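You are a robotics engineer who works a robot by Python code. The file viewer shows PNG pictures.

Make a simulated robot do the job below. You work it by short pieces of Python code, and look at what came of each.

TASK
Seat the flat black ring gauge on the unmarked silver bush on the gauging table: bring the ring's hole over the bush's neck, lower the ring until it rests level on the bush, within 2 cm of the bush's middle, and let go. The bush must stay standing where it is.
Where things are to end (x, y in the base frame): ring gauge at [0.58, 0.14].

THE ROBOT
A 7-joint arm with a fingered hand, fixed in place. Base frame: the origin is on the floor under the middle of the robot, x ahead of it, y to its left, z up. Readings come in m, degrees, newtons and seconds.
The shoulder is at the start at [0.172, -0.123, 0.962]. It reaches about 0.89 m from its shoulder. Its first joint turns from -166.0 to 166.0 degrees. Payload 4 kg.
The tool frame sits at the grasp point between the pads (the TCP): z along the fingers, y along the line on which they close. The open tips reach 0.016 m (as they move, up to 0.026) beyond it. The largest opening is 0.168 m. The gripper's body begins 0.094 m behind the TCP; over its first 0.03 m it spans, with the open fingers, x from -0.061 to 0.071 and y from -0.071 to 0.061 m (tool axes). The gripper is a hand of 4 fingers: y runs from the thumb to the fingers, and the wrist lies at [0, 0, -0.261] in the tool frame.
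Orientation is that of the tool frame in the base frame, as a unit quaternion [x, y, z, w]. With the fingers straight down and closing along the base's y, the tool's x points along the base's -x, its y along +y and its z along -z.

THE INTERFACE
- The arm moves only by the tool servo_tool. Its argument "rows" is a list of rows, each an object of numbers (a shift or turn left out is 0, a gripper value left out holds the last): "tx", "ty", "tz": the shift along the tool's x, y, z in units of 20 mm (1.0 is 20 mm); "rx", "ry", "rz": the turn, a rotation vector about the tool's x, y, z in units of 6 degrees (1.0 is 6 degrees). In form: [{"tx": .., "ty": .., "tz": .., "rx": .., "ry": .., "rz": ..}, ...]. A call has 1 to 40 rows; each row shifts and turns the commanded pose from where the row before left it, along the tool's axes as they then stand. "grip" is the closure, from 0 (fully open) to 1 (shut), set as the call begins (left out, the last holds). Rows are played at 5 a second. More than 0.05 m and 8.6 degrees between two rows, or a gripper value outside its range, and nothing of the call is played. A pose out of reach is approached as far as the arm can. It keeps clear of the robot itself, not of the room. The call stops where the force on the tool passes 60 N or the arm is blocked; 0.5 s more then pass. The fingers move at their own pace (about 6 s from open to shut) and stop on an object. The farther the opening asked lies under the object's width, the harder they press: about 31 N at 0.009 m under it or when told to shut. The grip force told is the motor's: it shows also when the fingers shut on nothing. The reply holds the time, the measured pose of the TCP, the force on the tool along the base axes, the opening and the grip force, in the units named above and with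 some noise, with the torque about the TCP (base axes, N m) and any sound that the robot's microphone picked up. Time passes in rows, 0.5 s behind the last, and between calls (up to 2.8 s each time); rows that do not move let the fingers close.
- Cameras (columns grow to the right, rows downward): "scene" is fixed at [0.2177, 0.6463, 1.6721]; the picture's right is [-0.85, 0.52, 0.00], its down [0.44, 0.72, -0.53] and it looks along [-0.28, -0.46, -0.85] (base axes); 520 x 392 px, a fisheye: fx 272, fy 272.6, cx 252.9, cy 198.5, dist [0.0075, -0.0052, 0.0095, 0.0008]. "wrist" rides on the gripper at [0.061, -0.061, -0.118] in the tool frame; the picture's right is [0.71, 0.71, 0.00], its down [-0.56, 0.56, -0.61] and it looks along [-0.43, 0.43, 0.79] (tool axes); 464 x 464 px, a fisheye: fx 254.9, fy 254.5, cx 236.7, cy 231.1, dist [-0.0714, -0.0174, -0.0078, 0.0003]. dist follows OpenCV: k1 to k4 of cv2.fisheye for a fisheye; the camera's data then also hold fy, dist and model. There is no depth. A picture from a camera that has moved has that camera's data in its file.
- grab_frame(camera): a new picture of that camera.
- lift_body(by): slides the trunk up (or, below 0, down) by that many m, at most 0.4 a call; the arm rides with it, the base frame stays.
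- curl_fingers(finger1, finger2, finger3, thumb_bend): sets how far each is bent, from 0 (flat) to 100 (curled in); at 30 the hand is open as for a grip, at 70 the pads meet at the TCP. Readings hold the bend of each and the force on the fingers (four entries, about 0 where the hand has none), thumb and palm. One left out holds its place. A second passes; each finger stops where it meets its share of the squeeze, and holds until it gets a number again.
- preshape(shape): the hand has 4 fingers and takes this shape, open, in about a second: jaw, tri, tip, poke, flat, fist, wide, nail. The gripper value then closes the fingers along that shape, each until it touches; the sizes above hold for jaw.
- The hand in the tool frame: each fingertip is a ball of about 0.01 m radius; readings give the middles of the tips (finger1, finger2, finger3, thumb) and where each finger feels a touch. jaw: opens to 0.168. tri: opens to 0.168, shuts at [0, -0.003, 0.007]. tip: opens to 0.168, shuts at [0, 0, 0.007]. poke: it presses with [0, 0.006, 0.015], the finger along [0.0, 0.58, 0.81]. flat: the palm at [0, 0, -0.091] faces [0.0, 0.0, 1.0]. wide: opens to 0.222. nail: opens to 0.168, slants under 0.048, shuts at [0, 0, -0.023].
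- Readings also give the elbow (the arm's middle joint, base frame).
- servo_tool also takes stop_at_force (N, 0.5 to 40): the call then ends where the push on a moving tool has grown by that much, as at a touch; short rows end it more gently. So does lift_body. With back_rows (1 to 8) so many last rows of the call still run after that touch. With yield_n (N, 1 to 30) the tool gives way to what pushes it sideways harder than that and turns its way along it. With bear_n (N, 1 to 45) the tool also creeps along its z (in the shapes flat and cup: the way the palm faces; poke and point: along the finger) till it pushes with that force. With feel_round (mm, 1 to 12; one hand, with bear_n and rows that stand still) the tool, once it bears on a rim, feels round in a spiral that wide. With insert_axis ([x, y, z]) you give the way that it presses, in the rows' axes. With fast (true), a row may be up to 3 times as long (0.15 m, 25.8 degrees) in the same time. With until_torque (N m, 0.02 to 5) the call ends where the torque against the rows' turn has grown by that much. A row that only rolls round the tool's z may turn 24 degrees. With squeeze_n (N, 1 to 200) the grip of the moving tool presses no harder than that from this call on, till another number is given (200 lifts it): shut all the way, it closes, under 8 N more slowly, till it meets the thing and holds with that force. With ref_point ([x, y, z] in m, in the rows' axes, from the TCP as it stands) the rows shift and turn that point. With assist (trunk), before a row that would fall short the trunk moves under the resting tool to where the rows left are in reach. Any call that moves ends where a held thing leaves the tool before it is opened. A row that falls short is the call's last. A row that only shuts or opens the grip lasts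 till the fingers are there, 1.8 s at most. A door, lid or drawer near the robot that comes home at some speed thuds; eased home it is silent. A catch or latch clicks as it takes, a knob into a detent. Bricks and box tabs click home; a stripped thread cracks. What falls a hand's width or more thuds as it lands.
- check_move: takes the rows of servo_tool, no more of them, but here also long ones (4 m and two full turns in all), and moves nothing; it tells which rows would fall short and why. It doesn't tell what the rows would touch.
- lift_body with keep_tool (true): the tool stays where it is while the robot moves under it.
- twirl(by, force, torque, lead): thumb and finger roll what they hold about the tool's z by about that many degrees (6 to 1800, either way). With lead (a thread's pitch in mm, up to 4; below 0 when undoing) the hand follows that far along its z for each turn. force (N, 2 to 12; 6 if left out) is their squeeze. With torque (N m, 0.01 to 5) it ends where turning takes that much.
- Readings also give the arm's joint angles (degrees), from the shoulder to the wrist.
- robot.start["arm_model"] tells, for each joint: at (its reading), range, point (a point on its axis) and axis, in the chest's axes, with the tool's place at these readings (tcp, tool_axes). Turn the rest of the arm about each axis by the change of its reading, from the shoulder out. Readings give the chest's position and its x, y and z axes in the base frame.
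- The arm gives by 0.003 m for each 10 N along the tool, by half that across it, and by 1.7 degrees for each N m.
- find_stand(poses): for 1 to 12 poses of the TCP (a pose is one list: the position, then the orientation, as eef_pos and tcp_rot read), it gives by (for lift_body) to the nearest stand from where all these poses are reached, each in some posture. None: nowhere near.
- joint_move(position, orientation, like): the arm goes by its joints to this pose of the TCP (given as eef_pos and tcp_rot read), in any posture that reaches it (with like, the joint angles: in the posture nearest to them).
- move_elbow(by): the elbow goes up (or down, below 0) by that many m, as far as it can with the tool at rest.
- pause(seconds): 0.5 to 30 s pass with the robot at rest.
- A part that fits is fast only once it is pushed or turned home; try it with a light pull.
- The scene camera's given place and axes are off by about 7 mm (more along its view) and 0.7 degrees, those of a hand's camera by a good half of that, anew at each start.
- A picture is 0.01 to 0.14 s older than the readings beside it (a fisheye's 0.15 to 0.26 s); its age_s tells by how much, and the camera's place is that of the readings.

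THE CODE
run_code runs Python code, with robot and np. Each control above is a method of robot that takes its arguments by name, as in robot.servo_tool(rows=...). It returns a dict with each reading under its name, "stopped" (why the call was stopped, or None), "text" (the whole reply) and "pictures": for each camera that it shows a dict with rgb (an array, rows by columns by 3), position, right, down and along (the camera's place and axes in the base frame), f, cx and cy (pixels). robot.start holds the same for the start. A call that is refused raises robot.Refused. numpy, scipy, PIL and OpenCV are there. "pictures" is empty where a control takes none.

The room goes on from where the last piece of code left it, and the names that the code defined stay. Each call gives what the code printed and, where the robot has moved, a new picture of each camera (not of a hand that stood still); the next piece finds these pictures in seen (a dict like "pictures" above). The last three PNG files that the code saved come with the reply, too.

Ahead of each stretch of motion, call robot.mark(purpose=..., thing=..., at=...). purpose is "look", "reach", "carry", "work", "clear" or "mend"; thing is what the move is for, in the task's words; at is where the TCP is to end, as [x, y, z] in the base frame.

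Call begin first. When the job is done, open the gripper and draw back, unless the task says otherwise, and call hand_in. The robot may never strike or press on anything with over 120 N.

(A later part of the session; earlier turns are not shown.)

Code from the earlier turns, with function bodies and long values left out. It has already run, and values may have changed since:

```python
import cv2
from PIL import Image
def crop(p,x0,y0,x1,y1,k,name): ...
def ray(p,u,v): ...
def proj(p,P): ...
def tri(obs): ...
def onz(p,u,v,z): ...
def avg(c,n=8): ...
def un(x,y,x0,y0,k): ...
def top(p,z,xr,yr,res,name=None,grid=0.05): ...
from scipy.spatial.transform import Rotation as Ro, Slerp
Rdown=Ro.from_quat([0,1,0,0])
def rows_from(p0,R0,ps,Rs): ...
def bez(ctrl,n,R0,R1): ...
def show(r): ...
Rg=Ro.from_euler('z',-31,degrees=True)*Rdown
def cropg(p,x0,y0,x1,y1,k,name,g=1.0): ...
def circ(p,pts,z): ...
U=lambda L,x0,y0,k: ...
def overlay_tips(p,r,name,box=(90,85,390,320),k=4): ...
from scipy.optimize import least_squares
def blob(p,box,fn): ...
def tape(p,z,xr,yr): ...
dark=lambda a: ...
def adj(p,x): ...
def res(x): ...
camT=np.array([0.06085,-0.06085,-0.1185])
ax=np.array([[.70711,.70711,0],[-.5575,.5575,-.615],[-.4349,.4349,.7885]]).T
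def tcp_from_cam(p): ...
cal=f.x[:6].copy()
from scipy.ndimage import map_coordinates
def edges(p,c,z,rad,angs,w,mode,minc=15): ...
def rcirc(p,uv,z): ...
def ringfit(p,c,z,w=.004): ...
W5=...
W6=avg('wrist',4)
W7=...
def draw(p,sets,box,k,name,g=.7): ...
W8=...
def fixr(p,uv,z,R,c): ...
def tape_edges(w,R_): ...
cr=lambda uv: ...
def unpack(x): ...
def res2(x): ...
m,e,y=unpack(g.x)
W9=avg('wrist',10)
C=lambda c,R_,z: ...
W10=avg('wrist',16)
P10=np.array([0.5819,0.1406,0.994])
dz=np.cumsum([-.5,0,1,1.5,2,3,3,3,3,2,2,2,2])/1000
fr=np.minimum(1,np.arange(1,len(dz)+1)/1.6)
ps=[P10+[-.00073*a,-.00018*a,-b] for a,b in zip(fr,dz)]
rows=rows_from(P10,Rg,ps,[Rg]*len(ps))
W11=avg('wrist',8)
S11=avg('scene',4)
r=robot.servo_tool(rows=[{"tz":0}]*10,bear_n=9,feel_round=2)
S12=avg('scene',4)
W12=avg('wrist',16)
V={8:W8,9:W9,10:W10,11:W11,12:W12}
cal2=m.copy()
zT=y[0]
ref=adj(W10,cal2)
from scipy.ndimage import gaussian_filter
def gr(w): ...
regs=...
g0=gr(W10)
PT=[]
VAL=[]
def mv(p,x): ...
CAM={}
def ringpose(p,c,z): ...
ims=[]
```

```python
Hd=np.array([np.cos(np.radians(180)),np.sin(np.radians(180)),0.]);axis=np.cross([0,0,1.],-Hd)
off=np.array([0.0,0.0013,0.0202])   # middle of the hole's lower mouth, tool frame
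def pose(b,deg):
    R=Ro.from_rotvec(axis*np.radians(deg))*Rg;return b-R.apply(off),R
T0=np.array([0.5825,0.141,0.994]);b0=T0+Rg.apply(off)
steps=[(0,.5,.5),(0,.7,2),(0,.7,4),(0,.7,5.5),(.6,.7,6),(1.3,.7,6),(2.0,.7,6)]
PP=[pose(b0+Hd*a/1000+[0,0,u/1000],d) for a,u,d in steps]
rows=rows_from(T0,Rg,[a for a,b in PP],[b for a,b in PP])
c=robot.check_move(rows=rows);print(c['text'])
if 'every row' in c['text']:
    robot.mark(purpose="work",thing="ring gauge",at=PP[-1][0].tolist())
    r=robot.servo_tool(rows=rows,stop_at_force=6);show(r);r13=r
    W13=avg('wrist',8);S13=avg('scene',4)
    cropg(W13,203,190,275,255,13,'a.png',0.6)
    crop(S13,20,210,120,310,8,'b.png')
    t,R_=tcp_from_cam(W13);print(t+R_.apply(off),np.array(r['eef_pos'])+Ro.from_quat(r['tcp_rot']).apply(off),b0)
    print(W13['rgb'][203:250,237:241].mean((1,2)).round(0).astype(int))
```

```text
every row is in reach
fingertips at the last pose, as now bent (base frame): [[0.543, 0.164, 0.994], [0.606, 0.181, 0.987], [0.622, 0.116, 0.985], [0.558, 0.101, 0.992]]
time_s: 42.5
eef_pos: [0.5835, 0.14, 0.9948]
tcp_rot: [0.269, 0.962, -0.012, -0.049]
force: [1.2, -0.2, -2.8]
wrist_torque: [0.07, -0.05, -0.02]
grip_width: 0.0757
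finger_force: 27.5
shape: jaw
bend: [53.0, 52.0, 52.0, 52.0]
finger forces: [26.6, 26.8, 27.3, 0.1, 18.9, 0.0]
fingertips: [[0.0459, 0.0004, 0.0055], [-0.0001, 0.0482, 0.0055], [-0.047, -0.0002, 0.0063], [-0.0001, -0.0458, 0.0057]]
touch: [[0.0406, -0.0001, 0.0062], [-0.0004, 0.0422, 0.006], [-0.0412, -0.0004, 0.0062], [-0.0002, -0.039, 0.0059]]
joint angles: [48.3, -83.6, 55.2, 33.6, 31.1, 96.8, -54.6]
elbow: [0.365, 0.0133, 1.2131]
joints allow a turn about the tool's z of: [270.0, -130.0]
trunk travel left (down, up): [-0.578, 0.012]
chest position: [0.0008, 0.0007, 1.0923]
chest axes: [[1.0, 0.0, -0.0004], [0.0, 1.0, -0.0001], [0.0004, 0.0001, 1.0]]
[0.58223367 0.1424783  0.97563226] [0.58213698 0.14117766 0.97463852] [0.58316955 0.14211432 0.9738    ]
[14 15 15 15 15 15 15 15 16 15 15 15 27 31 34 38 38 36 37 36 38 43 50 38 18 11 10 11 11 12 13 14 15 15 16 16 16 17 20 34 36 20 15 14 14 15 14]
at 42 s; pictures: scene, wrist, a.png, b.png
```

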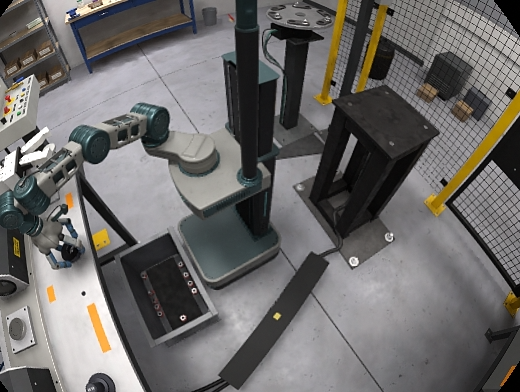

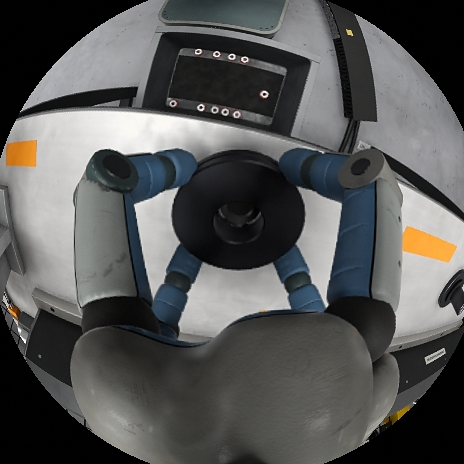

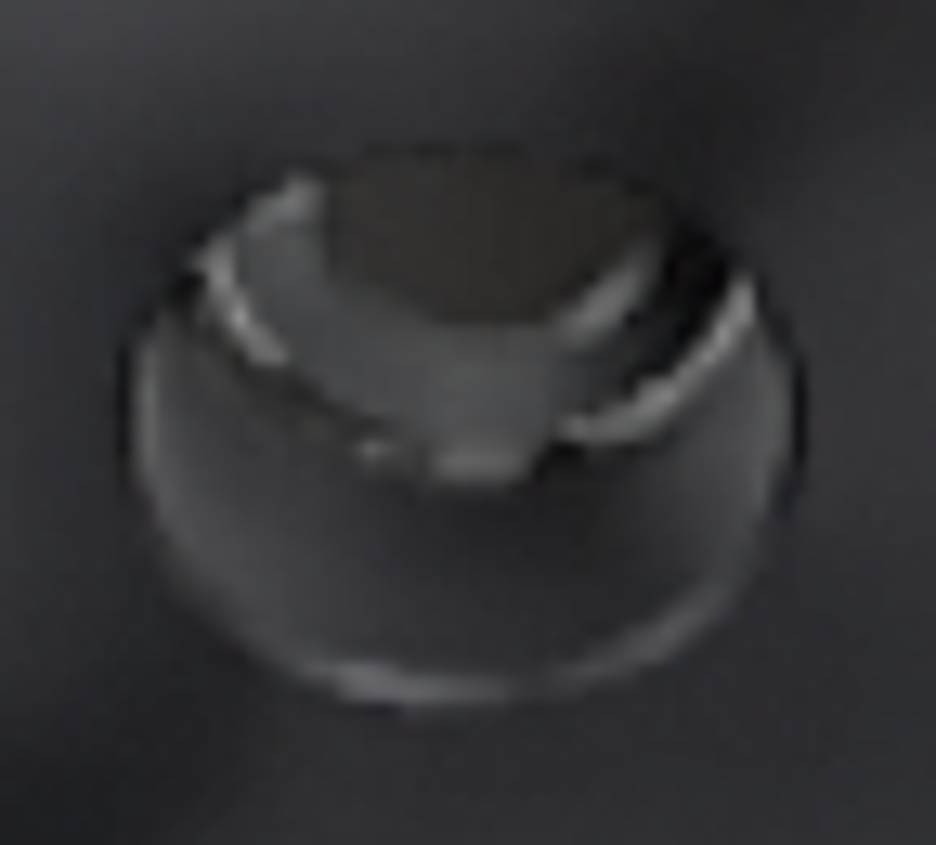

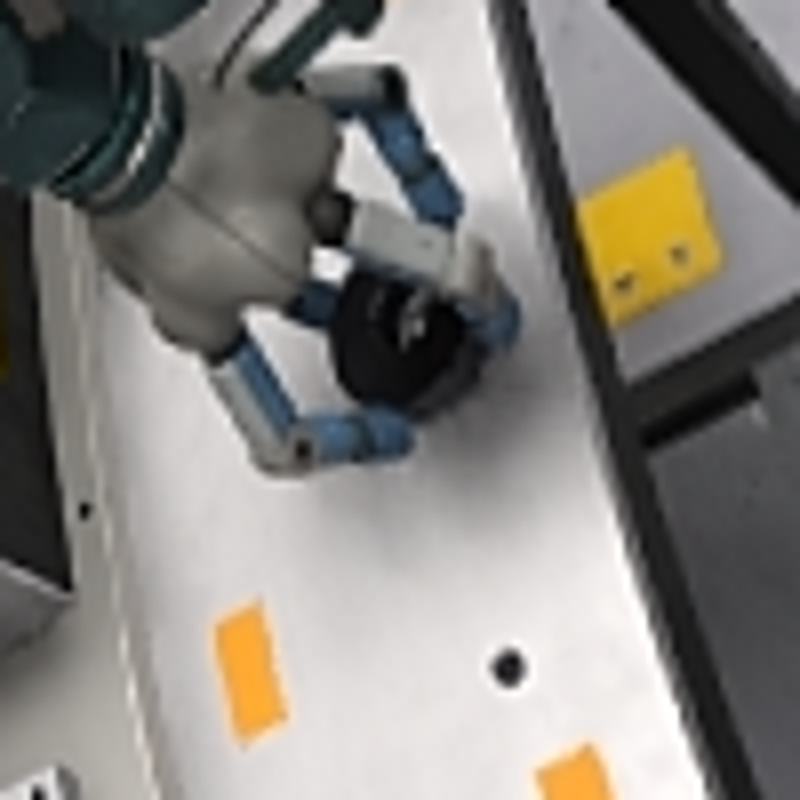

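```python
W13=avg('wrist',16)
regs=[((3,135,42,168),zT),((398,220,463,265),zT),((20,104,140,122),zT),((140,98,330,130),zT),((330,122,440,200),zT),((185,28,280,100),0.3)]
PT=[];VAL=[]
for (x0_,y0_,x1_,y1_),z in regs:
    Y,X=np.mgrid[y0_:y1_,x0_:x1_];gy,gx=np.gradient(g0);k=np.hypot(gx,gy)[Y,X]>(6 if z<.5 else 18)
    if x0_==330:k&=(X>392)|(Y<140)
    PT.append(np.array([onz(ref,u,v,z) for u,v in zip(X[k],Y[k])]));VAL.append(g0[Y[k],X[k]])
def align(w):
    gi=gr(w);base=adj(w,cal2);x=np.zeros(6)+1e-5
    def rs(x):
        q=mv(base,x);o=[]
        for P,v in zip(PT,VAL):
            a=map_coordinates(gi,proj(q,P)[:,::-1].T,order=1,mode='nearest');A=np.c_[a,np.ones(len(a))];o.append(A@np.linalg.lstsq(A,v,rcond=None)[0]-v)
        return np.concatenate(o)
    h=least_squares(lambda x:rs((x-1)*1e-2),np.ones(6),loss='soft_l1',f_scale=3,diff_step=1e-3)
    q=mv(base,(h.x-1)*1e-2);return q,np.std(h.fun)
def borefit(w):
    # neck middle in the tool frame, taken at the level of the ring's underside
    q=dict(w);q['position']=Rg.apply(camT);q['right'],q['down'],q['along']=Rg.apply(ax.T);q=adj(q,cal)
    c=fixr(q,ringfit(q,(.001,.0006),-.0035,.003)[3],-.0035,.04015,[.001,.0006])[0]
    z=-.0035-.0165-.0012;cc=c.copy()
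    for w_ in(.003,.0012):
        gq=np.array(w['rgb'],float);gq=np.minimum(gq[...,2],24);qq=dict(q);qq['rgb']=np.dstack([gq]*3)
        e_=edges(qq,cc,z,.0076,14+np.arange(-84,85,4),w_,'up',6);cc,sd_=fixr(q,e_,z,.0076,cc)
    d=(cc-c)*1000;return d.round(2),rcirc(q,e_,z)[1],len(e_)
V[13]=W13
for i,w in V.items():
    if i==8:continue
    q,sd_=align(w);t,R_=tcp_from_cam(q);b=t+R_.apply(off);d=borefit(w)
    print(i,'mouth',(b*1000).round(2),round(sd_,1),'neck-hole',d,'bush',(b[:2]*1000+d[0]).round(2))
```

```text
9 mouth [583.57 143.08 974.58] 4.6 neck-hole (array([ 0.13, -0.75]), np.float64(0.01653), 32) bush [583.7  142.33]
10 mouth [583.73 142.61 975.14] 0.1 neck-hole (array([-0.19,  0.53]), np.float64(0.01567), 41) bush [583.54 143.14]
11 mouth [583.02 143.04 974.35] 6.8 neck-hole (array([0.88, 0.46]), np.float64(0.01638), 39) bush [583.9 143.5]
12 mouth [583.61 142.4  975.19] 4.3 neck-hole (array([-0.64, -0.12]), np.float64(0.01725), 34) bush [582.97 142.28]
13 mouth [583.35 141.73 975.69] 19.5 neck-hole (array([-1.46,  0.83]), np.float64(0.01589), 37) bush [581.89 142.56]
at 42 s; pictures: none, as the robot has not moved
```

```python
Tc,Rc=PP[-1];b1=Tc+Rc.apply(off)
def seq(b,steps):return [pose(b+np.array([-a,l,u])/1000,d) for a,l,u,d in steps]
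PP=seq(b1,[(0,0,1.0,6),(0,.1,1.7,6),(.4,.8,1.6,6),(.9,1.2,1.2,6),(1.7,1.2,.9,6),(2.5,1.2,.7,6)])
rows=rows_from(Tc,Rc,[a for a,b in PP],[b for a,b in PP])
robot.mark(purpose="work",thing="ring gauge",at=PP[-1][0].tolist())
r=robot.servo_tool(rows=rows);show(r);r14=r
W14=avg('wrist',12)
cropg(W14,203,190,275,255,13,'a.png',0.6)
t,R_=tcp_from_cam(W14);print(t+R_.apply(off),np.array(r['eef_pos'])+Ro.from_quat(r['tcp_rot']).apply(off))
print(W14['rgb'][203:250,237:241].mean((1,2)).round(0).astype(int),borefit(W14))
q,sd_=align(W14);t,R_=tcp_from_cam(q);print((t+R_.apply(off))*1000,sd_)
```

```text
time_s: 44.1
eef_pos: [0.5806, 0.1408, 0.9961]
tcp_rot: [0.268, 0.962, -0.012, -0.05]
force: [1.0, 1.0, -5.7]
wrist_torque: [-0.02, 0.0, -0.01]
grip_width: 0.0757
finger_force: 28.5
shape: jaw
bend: [53.0, 52.0, 52.0, 52.0]
finger forces: [26.7, 26.5, 27.1, 0.0, 18.8, 0.1]
fingertips: [[0.0459, 0.0004, 0.0055], [-0.0001, 0.0482, 0.0055], [-0.047, -0.0002, 0.0063], [-0.0001, -0.0458, 0.0057]]
touch: [[0.0401, 0.0002, 0.0058], [0.0007, 0.0421, 0.0058], [-0.0409, -0.0002, 0.0062], [0.0003, -0.0386, 0.0054]]
joint angles: [48.7, -84.3, 55.0, 33.9, 31.3, 96.8, -54.5]
elbow: [0.3564, 0.0128, 1.2131]
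joints allow a turn about the tool's z of: [270.0, -130.0]
trunk travel left (down, up): [-0.578, 0.012]
chest position: [0.0009, 0.0007, 1.0922]
chest axes: [[1.0, 0.0, -0.0005], [0.0, 1.0, -0.0001], [0.0005, 0.0001, 1.0]]
[0.57955434 0.14386571 0.97621279] [0.57919547 0.14198786 0.97594197]
[14 14 14 14 14 14 14 14 14 14 14 14 20 25 29 37 37 36 34 34 32 32 56 45 20 11 10 11 11 12 12 13 14 14 14 15 14 16 19 33 35 19 15 13 14 14 14] (array([-0.88, -0.5 ]), np.float64(0.015), 40)
[580.75153093 141.71942121 976.02360336] 19.895768653810837
at 44 s; pictures: scene, wrist, a.png
```

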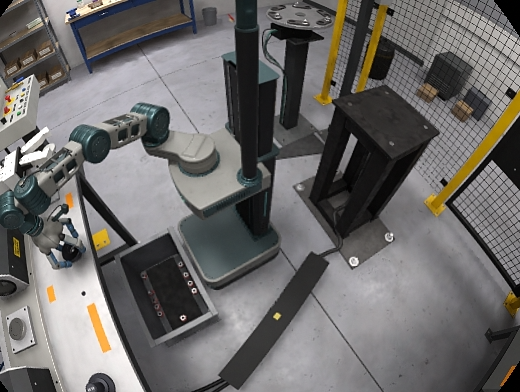

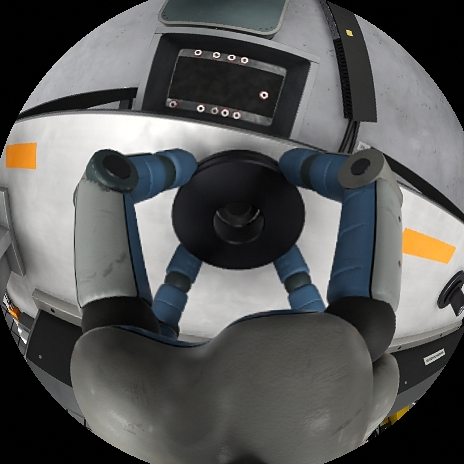

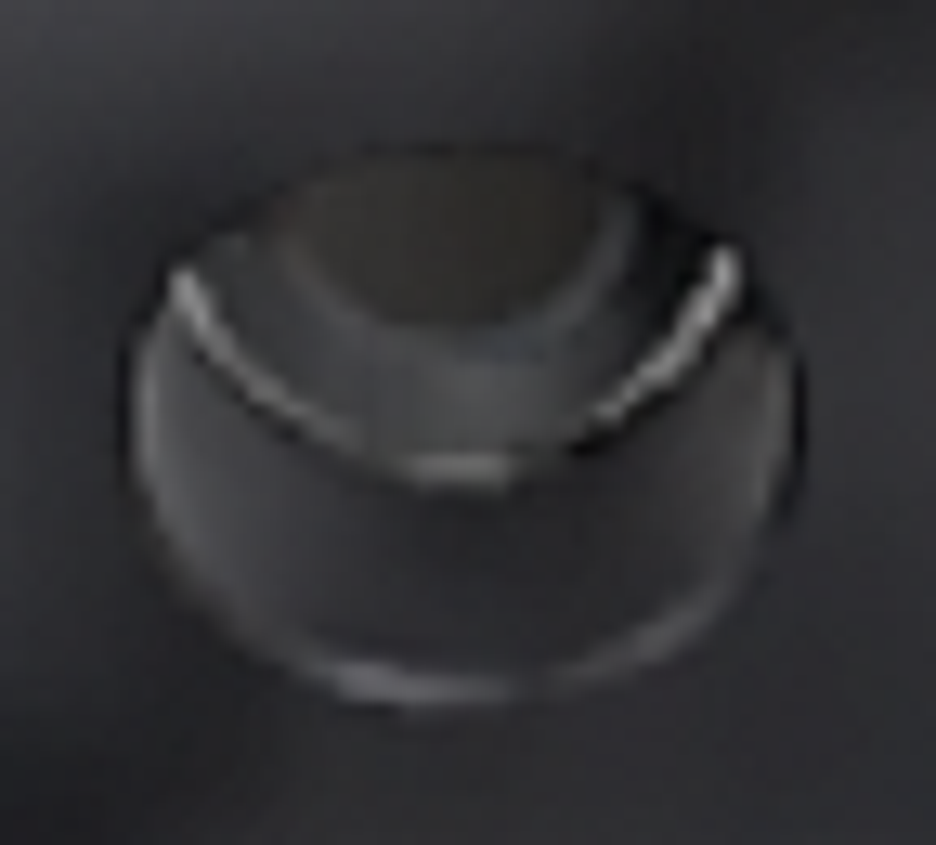

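```python
Tc,Rc=PP[-1];b2=Tc+Rc.apply(off)
st=[(0,-.5,.2,6),(0,-.8,0,6),(0,-.8,-.6,6),(.1,-.8,-1.2,6),(.3,-.8,-1.8,5.7),(.5,-.8,-2.3,5),(.7,-.8,-2.8,4),(.9,-.8,-3.3,2.8),(1,-.8,-4,1.6),(1,-.8,-5,.6),(1,-.8,-6.5,0),(1,-.8,-8.5,0)]+[(1,-.8,-u,0) for u in(11,14,17,19,21,23,25)]
PP2=seq(b2,st)
rows=rows_from(Tc,Rc,[a for a,b in PP2],[b for a,b in PP2])
robot.mark(purpose="work",thing="ring gauge",at=PP2[-3][0].tolist())
r=robot.servo_tool(rows=rows,stop_at_force=7);show(r);r15=r
W15=avg('wrist',12)
cropg(W15,203,190,275,255,13,'a.png',0.6)
t,R_=tcp_from_cam(W15);print(t+R_.apply(off),np.array(r['eef_pos'])+Ro.from_quat(r['tcp_rot']).apply(off),np.degrees((R_*Rg.inv()).as_rotvec()))
print(W15['rgb'][203:250,237:241].mean((1,2)).round(0).astype(int))
q,sd_=align(W15);t,R_=tcp_from_cam(q);print((t+R_.apply(off))*1000,sd_)
```

```text
time_s: 46.1
eef_pos: [0.5802, 0.1424, 0.9956]
tcp_rot: [0.267, 0.963, -0.01, -0.044]
force: [0.1, 0.7, -1.9]
wrist_torque: [-0.03, -0.01, 0.0]
grip_width: 0.0757
finger_force: 28.1
shape: jaw
bend: [53.0, 52.0, 52.0, 52.0]
finger forces: [27.3, 27.2, 27.3, 0.0, 19.3, 0.0]
fingertips: [[0.0459, 0.0004, 0.0055], [-0.0001, 0.0482, 0.0055], [-0.047, -0.0002, 0.0063], [-0.0001, -0.0458, 0.0057]]
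touch: [[0.0398, 0.0003, 0.0066], [-0.0004, 0.0417, 0.0059], [-0.0405, -0.0005, 0.0056], [0.0007, -0.0391, 0.0056]]
joint angles: [49.5, -85.4, 54.8, 34.2, 31.5, 96.0, -54.5]
elbow: [0.3576, 0.0133, 1.2129]
joints allow a turn about the tool's z of: [270.0, -140.0]
trunk travel left (down, up): [-0.578, 0.012]
chest position: [0.0005, 0.0007, 1.0922]
chest axes: [[1.0, 0.0, -0.0001], [0.0, 1.0, -0.0001], [0.0001, 0.0001, 1.0]]
stopped in row 7: the force on the tool changed by as much as was asked; the commanded pose now lies on the row's line, as far along as the tool got
[0.57934512 0.14360667 0.97586817] [0.57904847 0.14360003 0.97542665] [0.04521561 5.27442335 0.04533106]
[14 14 14 14 14 15 14 15 15 14 16 20 36 41 44 49 49 48 47 47 44 39 43 33 17 12 12 13 14 14 14 15 15 15 15 15 13 15 20 36 39 21 16 14 15 15 15]
[579.99848868 141.89972055 975.75762799] 19.864147627942895
at 46 s; pictures: scene, wrist, a.png
```

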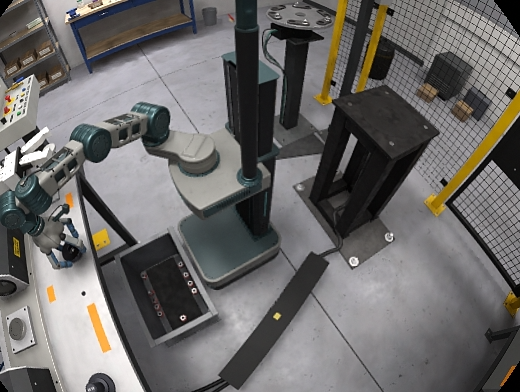

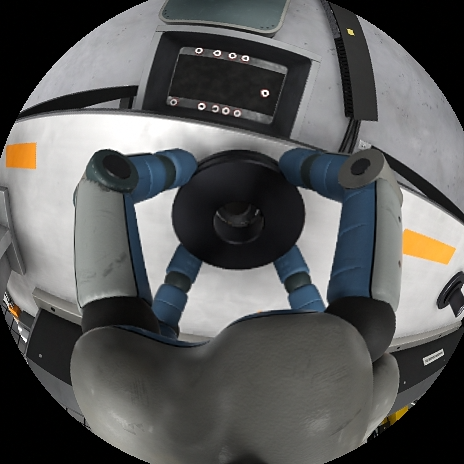

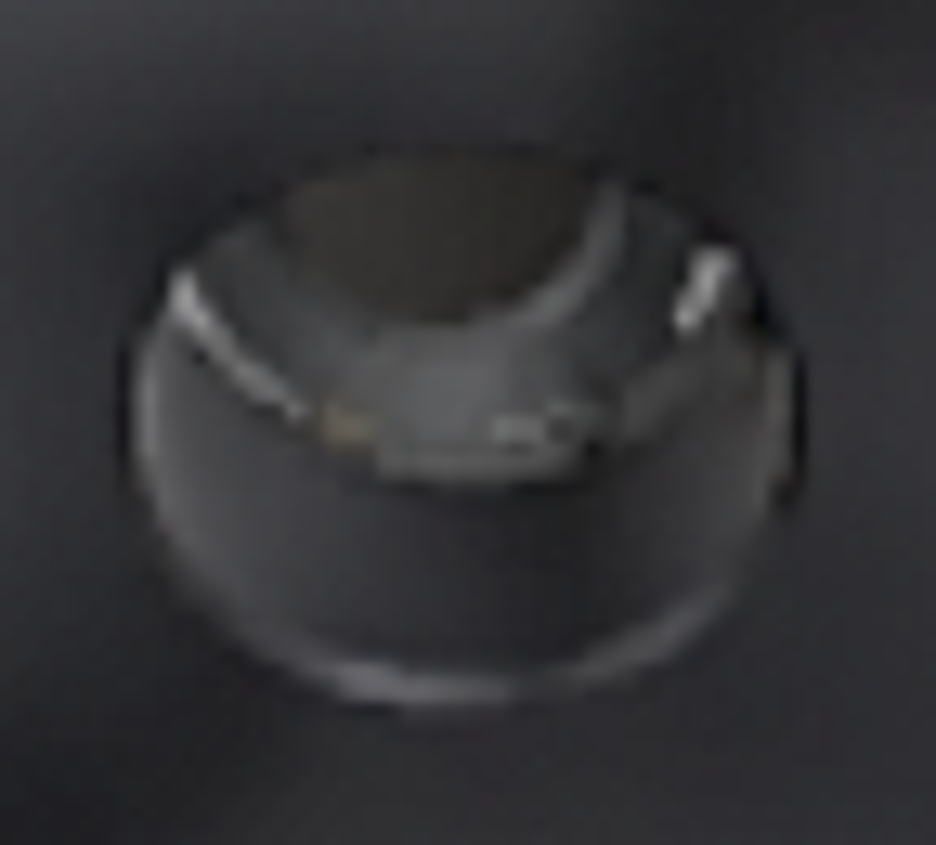

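```python
robot.mark(purpose="work",thing="ring gauge",at=[0.580,0.142,0.994])
rows=[dict(rz=-a/6,tz=b/20) for a,b in zip((1,2,2,2,2,1),(0,0,.1,.2,.2,.1))]
r=robot.servo_tool(rows=rows);show(r);r16=r
W16=avg('wrist',12)
cropg(W16,203,190,275,255,13,'a.png',0.6)
def state(w,r):
    t,R_=tcp_from_cam(w);print('mouth',t+R_.apply(off),np.array(r['eef_pos'])+Ro.from_quat(r['tcp_rot']).apply(off),'up',np.degrees(-R_.apply([0,0,1]))[:2])
    print(w['rgb'][203:250,237:241].mean((1,2)).round(0).astype(int))
state(W16,r)
```

```text
time_s: 47.9
eef_pos: [0.5807, 0.1414, 0.995]
tcp_rot: [0.182, 0.982, -0.009, -0.046]
force: [-0.1, -0.5, -2.1]
wrist_torque: [-0.07, -0.02, 0.01]
grip_width: 0.0757
finger_force: 27.8
shape: jaw
bend: [53.0, 52.0, 52.0, 52.0]
finger forces: [27.0, 26.9, 27.3, 0.0, 19.0, 0.0]
fingertips: [[0.0459, 0.0004, 0.0055], [-0.0001, 0.0482, 0.0055], [-0.047, -0.0002, 0.0063], [-0.0001, -0.0458, 0.0057]]
touch: [[0.0396, 0.0002, 0.0058], [0.0003, 0.0417, 0.0063], [-0.0417, -0.0007, 0.0058], [-0.0006, -0.039, 0.0054]]
joint angles: [50.5, -85.8, 55.6, 32.9, 27.1, 96.5, -60.7]
elbow: [0.3589, 0.0077, 1.2122]
joints allow a turn about the tool's z of: [280.0, -130.0]
trunk travel left (down, up): [-0.578, 0.012]
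chest position: [0.0005, 0.0006, 1.0923]
chest axes: [[1.0, -0.0001, -0.0001], [0.0001, 1.0, 0.0], [0.0001, 0.0, 1.0]]
mouth [0.57872738 0.14134249 0.974587  ] [0.57927198 0.1425948  0.97484403] up [5.26013223 0.20468677]
[14 14 14 14 14 14 14 14 14 14 14 14 26 34 38 49 50 48 46 48 39 22 28 23 14 11 10 10 11 11 12 13 14 15 15 16 16 16 18 25 26 17 16 15 16 16 16]
at 48 s; pictures: scene, wrist, a.png
```

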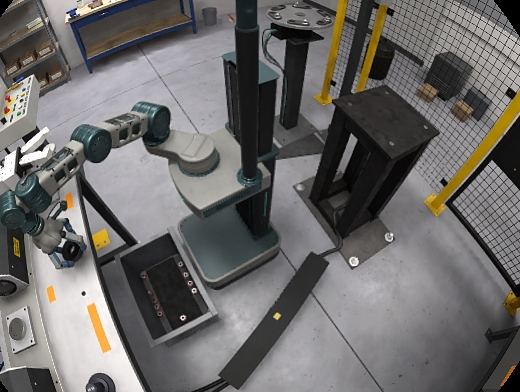

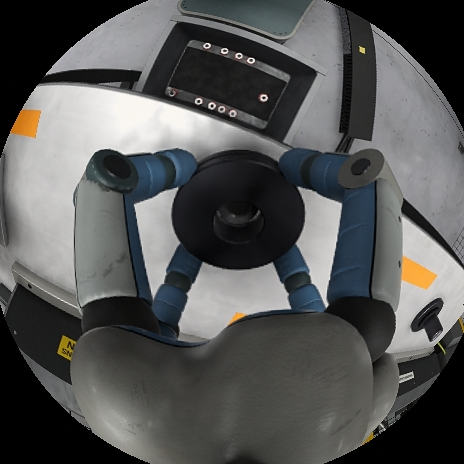

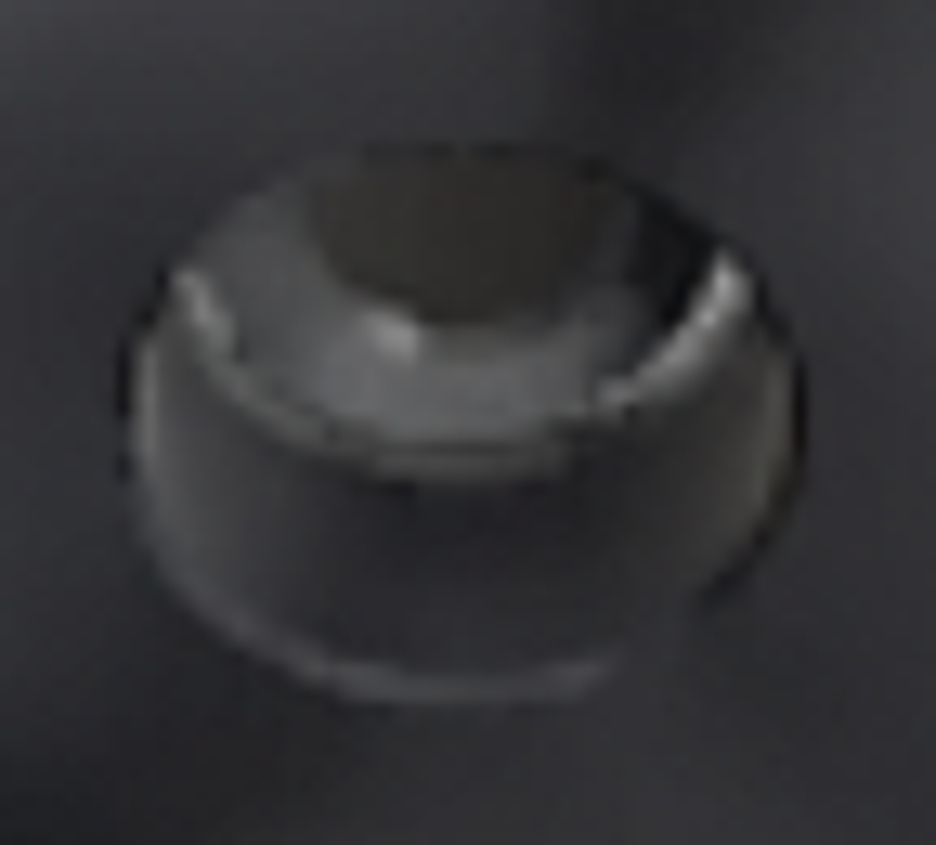

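```python
Rg3=Ro.from_euler('z',-21,degrees=True)*Rdown
Ld=np.array([np.cos(np.radians(24)),np.sin(np.radians(24)),0.]);Sd=np.cross([0,0,1.],Ld)
def pose3(b,tv):
    R=Ro.from_rotvec(np.cross([0,0,1.],np.radians(np.r_[tv[:2],0])))*Rg3;return b-R.apply(off),R
b3=np.array([.579,.142,.9735]);tv0=np.array([5.26,.2,0]);Tc,Rc=pose3(b3,tv0)
st=[(0,1.2,0),(0,2.0,.15),(0,2.0,.4),(0,2.0,.7),(.2,2.0,.92),(.8,2.0,1),(1.5,2.0,1),(2.2,1.9,1),(2.7,1.8,1)]
PP=[pose3(b3-Ld*a/1000+[0,0,u/1000],tv0*(1-k)+12*Ld*k) for a,u,k in st]
rows=rows_from(Tc,Rc,[a for a,b in PP],[b for a,b in PP])
c=robot.check_move(rows=rows);print(c['text'])
if 'every row' in c['text']:
    robot.mark(purpose="work",thing="ring gauge",at=PP[-1][0].tolist())
    r=robot.servo_tool(rows=rows,stop_at_force=12);show(r);r17=r
    W17=avg('wrist',12);S17=avg('scene',4)
    cropg(W17,203,190,275,255,13,'a.png',0.6)
    crop(S17,20,210,120,310,8,'b.png')
    state(W17,r)
```

```text
every row is in reach
fingertips at the last pose, as now bent (base frame): [[0.537, 0.158, 0.997], [0.596, 0.186, 0.984], [0.622, 0.124, 0.983], [0.563, 0.099, 0.997]]
time_s: 50.1
eef_pos: [0.5817, 0.1414, 0.9952]
tcp_rot: [0.184, 0.978, -0.057, -0.085]
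force: [0.2, 0.6, -6.4]
wrist_torque: [0.0, -0.03, -0.01]
grip_width: 0.0757
finger_force: 27.8
shape: jaw
bend: [53.0, 52.0, 52.0, 52.0]
finger forces: [26.7, 26.7, 27.2, 0.0, 17.9, 0.1]
fingertips: [[0.0459, 0.0004, 0.0055], [-0.0001, 0.0482, 0.0055], [-0.047, -0.0002, 0.0063], [-0.0001, -0.0458, 0.0057]]
touch: [[0.0402, 0.0, 0.006], [0.0002, 0.0422, 0.0056], [-0.0411, 0.0006, 0.0057], [0.0002, -0.039, 0.006]]
joint angles: [36.4, -69.5, 49.4, 44.8, 15.2, 97.6, -50.9]
elbow: [0.3808, 0.022, 1.2369]
joints allow a turn about the tool's z of: [290.0, -130.0]
trunk travel left (down, up): [-0.578, 0.012]
chest position: [0.0009, 0.0008, 1.0922]
chest axes: [[1.0, 0.0, -0.0005], [0.0, 1.0, -0.0002], [0.0005, 0.0002, 1.0]]
mouth [0.5776425  0.14204736 0.97641384] [0.57837582 0.14098464 0.97523735] up [10.80635135  4.61665961]
[19 26 25 24 24 24 24 24 24 24 24 23 26 33 41 43 42 42 42 42 43 42 17  6  4  6  5  5  6  6  6  7  8  8  9  9  9 10 13 23 26 19 16 16 16 16 16]
at 50 s; pictures: scene, wrist, a.png, b.png
```

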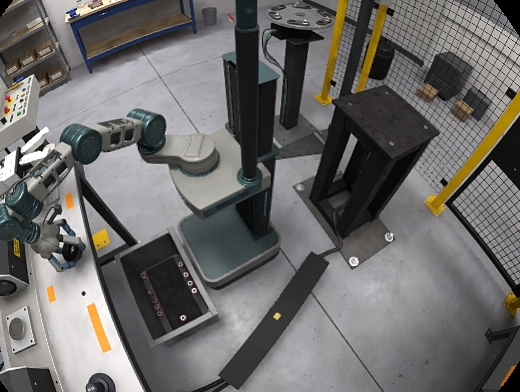

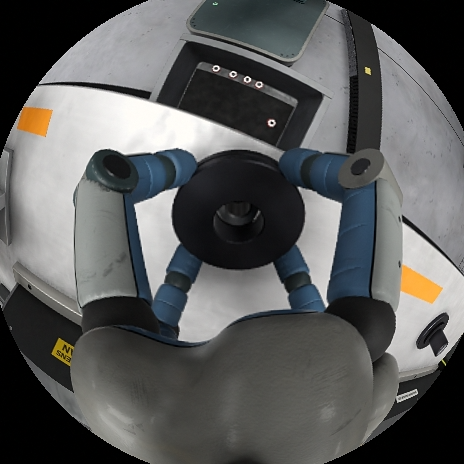

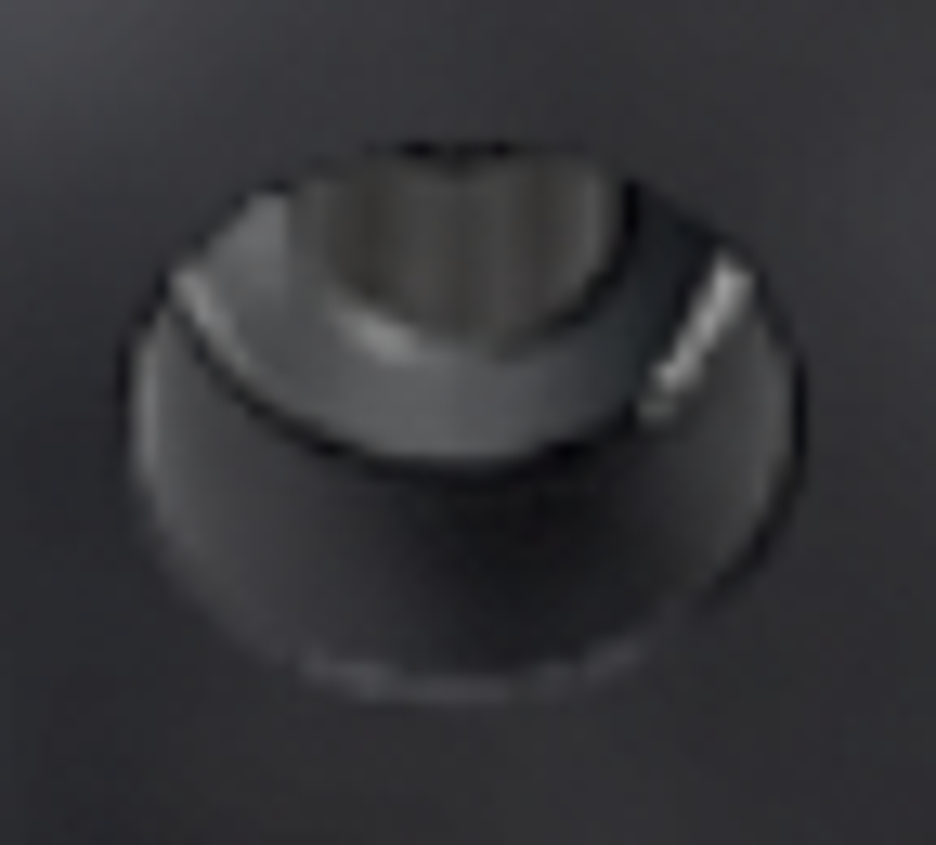

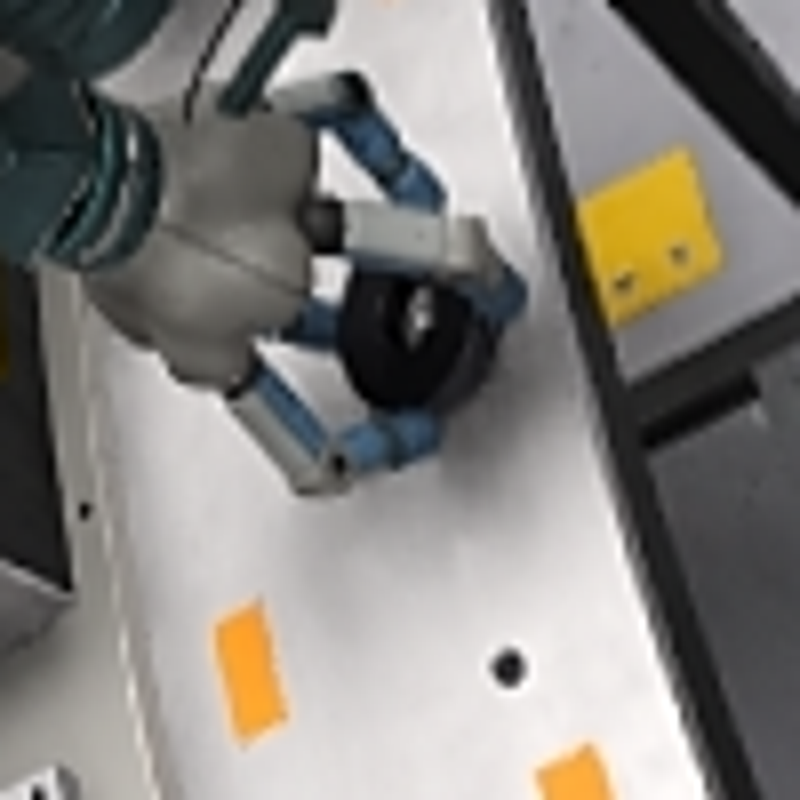

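```python
Tc,Rc=PP[-1];b4=Tc+Rc.apply(off)
PP=[pose3(b4-Ld*a/1000+[0,0,u/1000],12*Ld) for a,u in[(.5,0),(1.2,0),(1.7,0)]]
rows=rows_from(Tc,Rc,[a for a,b in PP],[b for a,b in PP])
robot.mark(purpose="work",thing="ring gauge",at=PP[-1][0].tolist())
r=robot.servo_tool(rows=rows,stop_at_force=6);show(r);r18=r
W18=avg('wrist',12)
cropg(W18,203,190,275,255,13,'a.png',0.6)
state(W18,r)
def relmove(wa,wb):
    # hand's true shift between two like views, from the tapes and the table's edge
    pa=adj(wa,cal2);ga,gb=gr(wa),gr(wb);a=np.array(wa['rgb'],float)
    Y,X=np.mgrid[3:461,3:461];gy,gx=np.gradient(ga)
    tp=cv2.dilate(((a[...,0]-a[...,2])>110).astype(np.uint8),np.ones((7,7),np.uint8))>0
    k=tp[Y,X]&(np.hypot(gx,gy)[Y,X]>12)&(Y>90)&(Y<310)&((X<70)|(X>385))&~((X<70)&(Y>200))
    P=np.array([onz(pa,u,v,zT) for u,v in zip(X[k],Y[k])]);v=ga[Y[k],X[k]]
    def rs(x):
        q=mv(pa,np.r_[(x-1)*1e-2,0,0,0]);s_=map_coordinates(gb,proj(q,P)[:,::-1].T,order=1,mode='nearest');A=np.c_[s_,np.ones(len(s_))];return A@np.linalg.lstsq(A,v,rcond=None)[0]-v
    h=least_squares(rs,np.ones(3),diff_step=1e-3,loss='soft_l1',f_scale=3);return ((h.x-1)*10).round(2),np.std(h.fun).round(1)
print(relmove(W17,W18))
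```

```text
time_s: 51.2
eef_pos: [0.5794, 0.1415, 0.9957]
tcp_rot: [0.184, 0.978, -0.057, -0.085]
force: [0.4, -0.1, -6.3]
wrist_torque: [0.0, -0.03, -0.02]
grip_width: 0.0757
finger_force: 28.4
shape: jaw
bend: [53.0, 52.0, 52.0, 52.0]
finger forces: [26.6, 26.6, 27.2, 0.0, 17.9, 0.1]
fingertips: [[0.0459, 0.0004, 0.0055], [-0.0001, 0.0482, 0.0055], [-0.047, -0.0002, 0.0063], [-0.0001, -0.0458, 0.0057]]
touch: [[0.0399, 0.0006, 0.0054], [0.0005, 0.042, 0.0063], [-0.0413, 0.0002, 0.0056], [0.0004, -0.0389, 0.0055]]
joint angles: [37.0, -70.3, 49.3, 44.9, 15.6, 97.6, -51.1]
elbow: [0.3772, 0.0229, 1.2346]
joints allow a turn about the tool's z of: [290.0, -130.0]
trunk travel left (down, up): [-0.578, 0.012]
chest position: [0.0009, 0.0008, 1.0922]
chest axes: [[1.0, 0.0, -0.0005], [0.0, 1.0, -0.0002], [0.0005, 0.0002, 1.0]]
mouth [0.576472   0.14239742 0.97625138] [0.57607582 0.14108464 0.97573735] up [10.84988917  4.66854036]
[19 27 26 26 25 25 25 25 25 25 24 24 25 28 33 41 44 44 44 44 44 44 19  7  4  6  5  5  6  6  7  7  8  9  9 10 10 11 14 24 28 19 17 17 17 17 17]
(array([-1.6 , -0.71, -0.39]), np.float64(3.6))
at 51 s; pictures: scene, wrist, a.png
```

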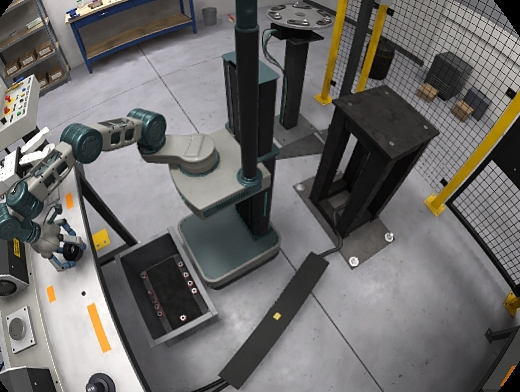

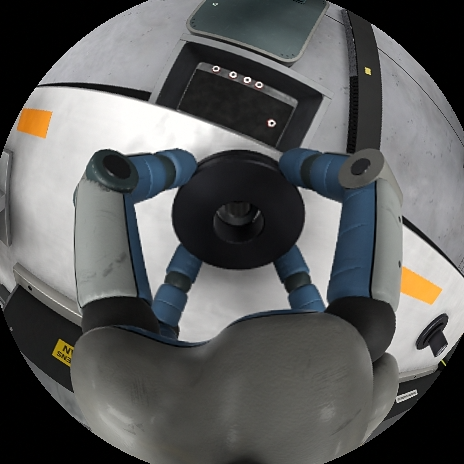

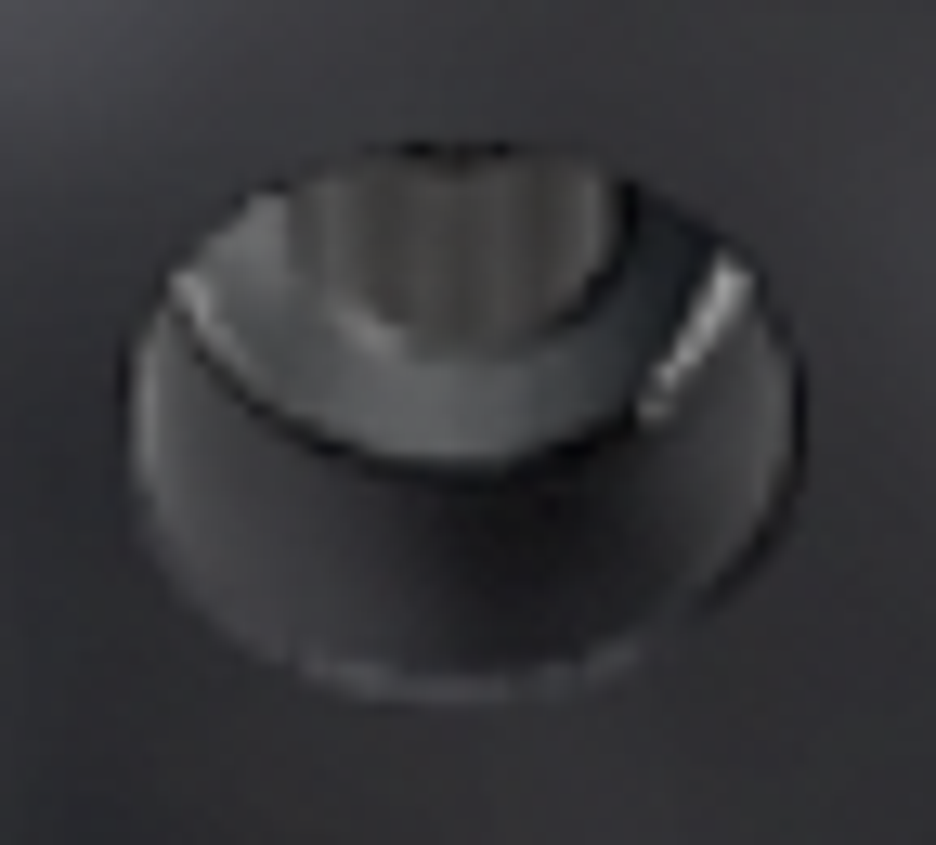

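```python
Tc,Rc=PP[-1];b5=Tc+Rc.apply(off)
st=[(0,-.2,11.3),(0,-.5,10),(0,-.8,8.5),(.1,-1.1,7),(.2,-1.4,5.5),(.3,-1.8,4),(.4,-2.2,2.7),(.5,-2.6,1.5),(.5,-3.1,.5),(.5,-3.8,0),(.5,-5,0),(.5,-6.5,0),(.5,-8,0)]
PP2=[pose3(b5-Ld*a/1000+[0,0,u/1000],d*Ld) for a,u,d in st]
rows=rows_from(Tc,Rc,[a for a,b in PP2],[b for a,b in PP2])
robot.mark(purpose="work",thing="ring gauge",at=PP2[-1][0].tolist())
r=robot.servo_tool(rows=rows,stop_at_force=9);show(r);r19=r
W19=avg('wrist',12);S19=avg('scene',4)
cropg(W19,203,190,275,255,13,'a.png',0.6)
crop(S19,20,210,120,310,8,'b.png')
state(W19,r)
```

```text
time_s: 54.3
eef_pos: [0.5751, 0.1397, 0.9965]
tcp_rot: [0.185, 0.983, 0.003, -0.003]
force: [-0.4, 0.6, -3.7]
wrist_torque: [-0.01, 0.0, 0.0]
grip_width: 0.0757
finger_force: 27.6
shape: jaw
bend: [53.0, 52.0, 52.0, 52.0]
finger forces: [27.5, 27.0, 27.5, 0.1, 18.6, 0.1]
fingertips: [[0.0459, 0.0004, 0.0055], [-0.0001, 0.0482, 0.0055], [-0.047, -0.0002, 0.0063], [-0.0001, -0.0458, 0.0057]]
touch: [[0.0401, 0.0, 0.0061], [0.0, 0.0422, 0.0058], [-0.0412, -0.0001, 0.0057], [0.0003, -0.0383, 0.006]]
joint angles: [59.4, -95.9, 54.6, 34.5, 24.9, 91.0, -57.1]
elbow: [0.3313, -0.0028, 1.2143]
joints allow a turn about the tool's z of: [280.0, -210.0]
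trunk travel left (down, up): [-0.578, 0.012]
chest position: [0.0007, 0.0007, 1.0921]
chest axes: [[1.0, 0.0, -0.0003], [0.0, 1.0, -0.0001], [0.0003, 0.0001, 1.0]]
stopped in row 13: the force on the tool changed by as much as was asked; the commanded pose now lies on the row's line, as far along as the tool got
mouth [0.57575604 0.14007728 0.97531406] [0.57547593 0.14105253 0.97630695] up [ 0.33592213 -0.27972175]
[13 13 13 13 14 13 13 13 13 12 18 27 33 36 37 37 35 34 32 42 45 41 47 37 22 16 16 16 17 17 18 19 20 21 22 22 22 22 21 22 22 21 22 21 21 22 22]
at 54 s; pictures: scene, wrist, a.png, b.png
```

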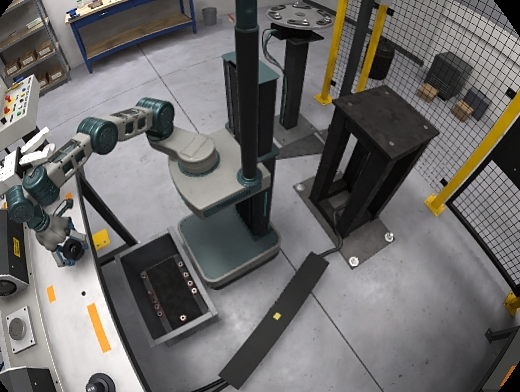

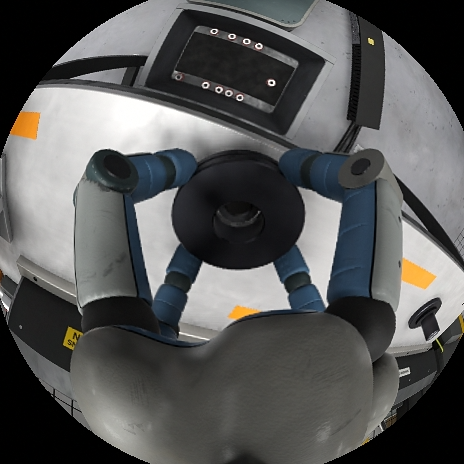

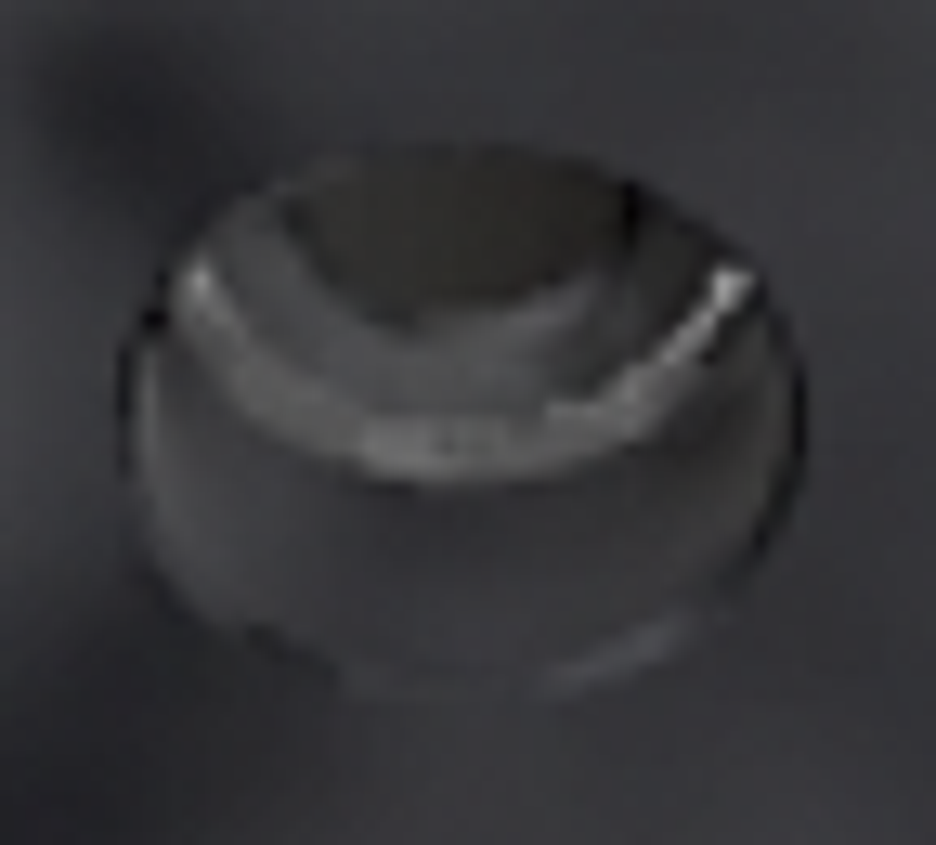

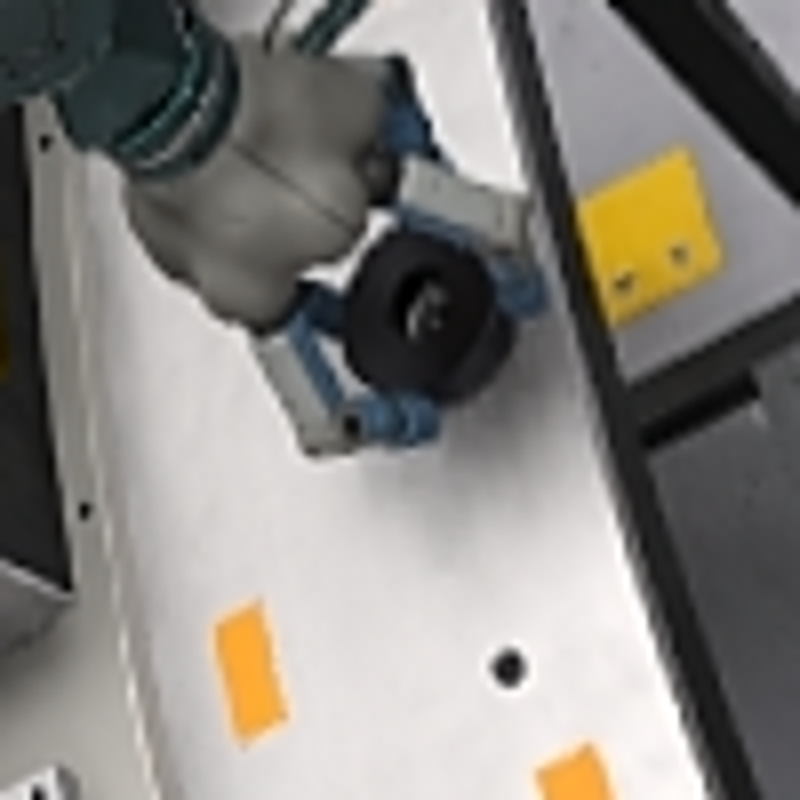

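```python
b6=np.array([.5756,.1405,.974]);Tc,Rc=pose3(b6,np.zeros(3))
Md=np.array([np.cos(np.radians(20)),np.sin(np.radians(20)),0.])
st=[(0,1.5,0),(-1,2.3,.5),(-2.5,2.6,2),(-3.8,2.6,4),(-4.7,2.4,6.5),(-4.9,2.0,9),(-4.7,1.6,10),(-3.5,1.4,10),(-2,1.4,10),(-.7,1.4,10),(0,1.4,10)]
PP=[pose3(b6+Ld*a/1000+[0,0,u/1000],-d*Ld) for a,u,d in st]
rows=rows_from(Tc,Rc,[a for a,b in PP],[b for a,b in PP])
c=robot.check_move(rows=rows);print(c['text'])
if 'every row' in c['text']:
    robot.mark(purpose="mend",thing="ring gauge",at=PP[-1][0].tolist())
    r=robot.servo_tool(rows=rows,stop_at_force=12);show(r);r20=r
    W20=avg('wrist',12);S20=avg('scene',4)
    cropg(W20,203,190,275,255,13,'a.png',0.6)
    crop(S20,20,210,120,310,8,'b.png')
    state(W20,r)
```

```text
every row is in reach
fingertips at the last pose, as now bent (base frame): [[0.53, 0.155, 0.984], [0.589, 0.183, 0.996], [0.616, 0.121, 0.996], [0.556, 0.096, 0.984]]
time_s: 57.0
eef_pos: [0.5707, 0.1367, 0.9961]
tcp_rot: [0.184, 0.979, 0.051, 0.072]
force: [0.1, -0.5, -5.3]
wrist_torque: [0.0, 0.02, 0.02]
grip_width: 0.0757
finger_force: 28.2
shape: jaw
bend: [53.0, 52.0, 52.0, 52.0]
finger forces: [27.5, 26.7, 27.1, 0.1, 18.5, 0.0]
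fingertips: [[0.0459, 0.0004, 0.0055], [-0.0001, 0.0482, 0.0055], [-0.047, -0.0002, 0.0063], [-0.0001, -0.0458, 0.0057]]
touch: [[0.0407, -0.0004, 0.0064], [0.0005, 0.0418, 0.0068], [-0.0407, -0.0003, 0.006], [-0.0002, -0.0388, 0.0064]]
joint angles: [79.7, -115.9, 61.1, 23.3, 25.5, 85.3, -58.2]
elbow: [0.2872, -0.0176, 1.1877]
joints allow a turn about the tool's z of: [280.0, -130.0]
trunk travel left (down, up): [-0.578, 0.012]
chest position: [0.0008, 0.0007, 1.0922]
chest axes: [[1.0, 0.0, -0.0004], [0.0, 1.0, -0.0001], [0.0004, 0.0001, 1.0]]
mouth [0.57606385 0.14076438 0.97670568] [0.57438533 0.13938701 0.97637873] up [-9.14951042 -4.15642445]
[ 10  11  11  11  11  11  11  12  12  11   9  11  57  61  44  15  12  11   7  78 116 122 125  87  33   7   3   4   4   4   4   4   4   4   4   4   4
   4   6  14  23  31  31  31  31  30  31]
at 57 s; pictures: scene, wrist, a.png, b.png
```

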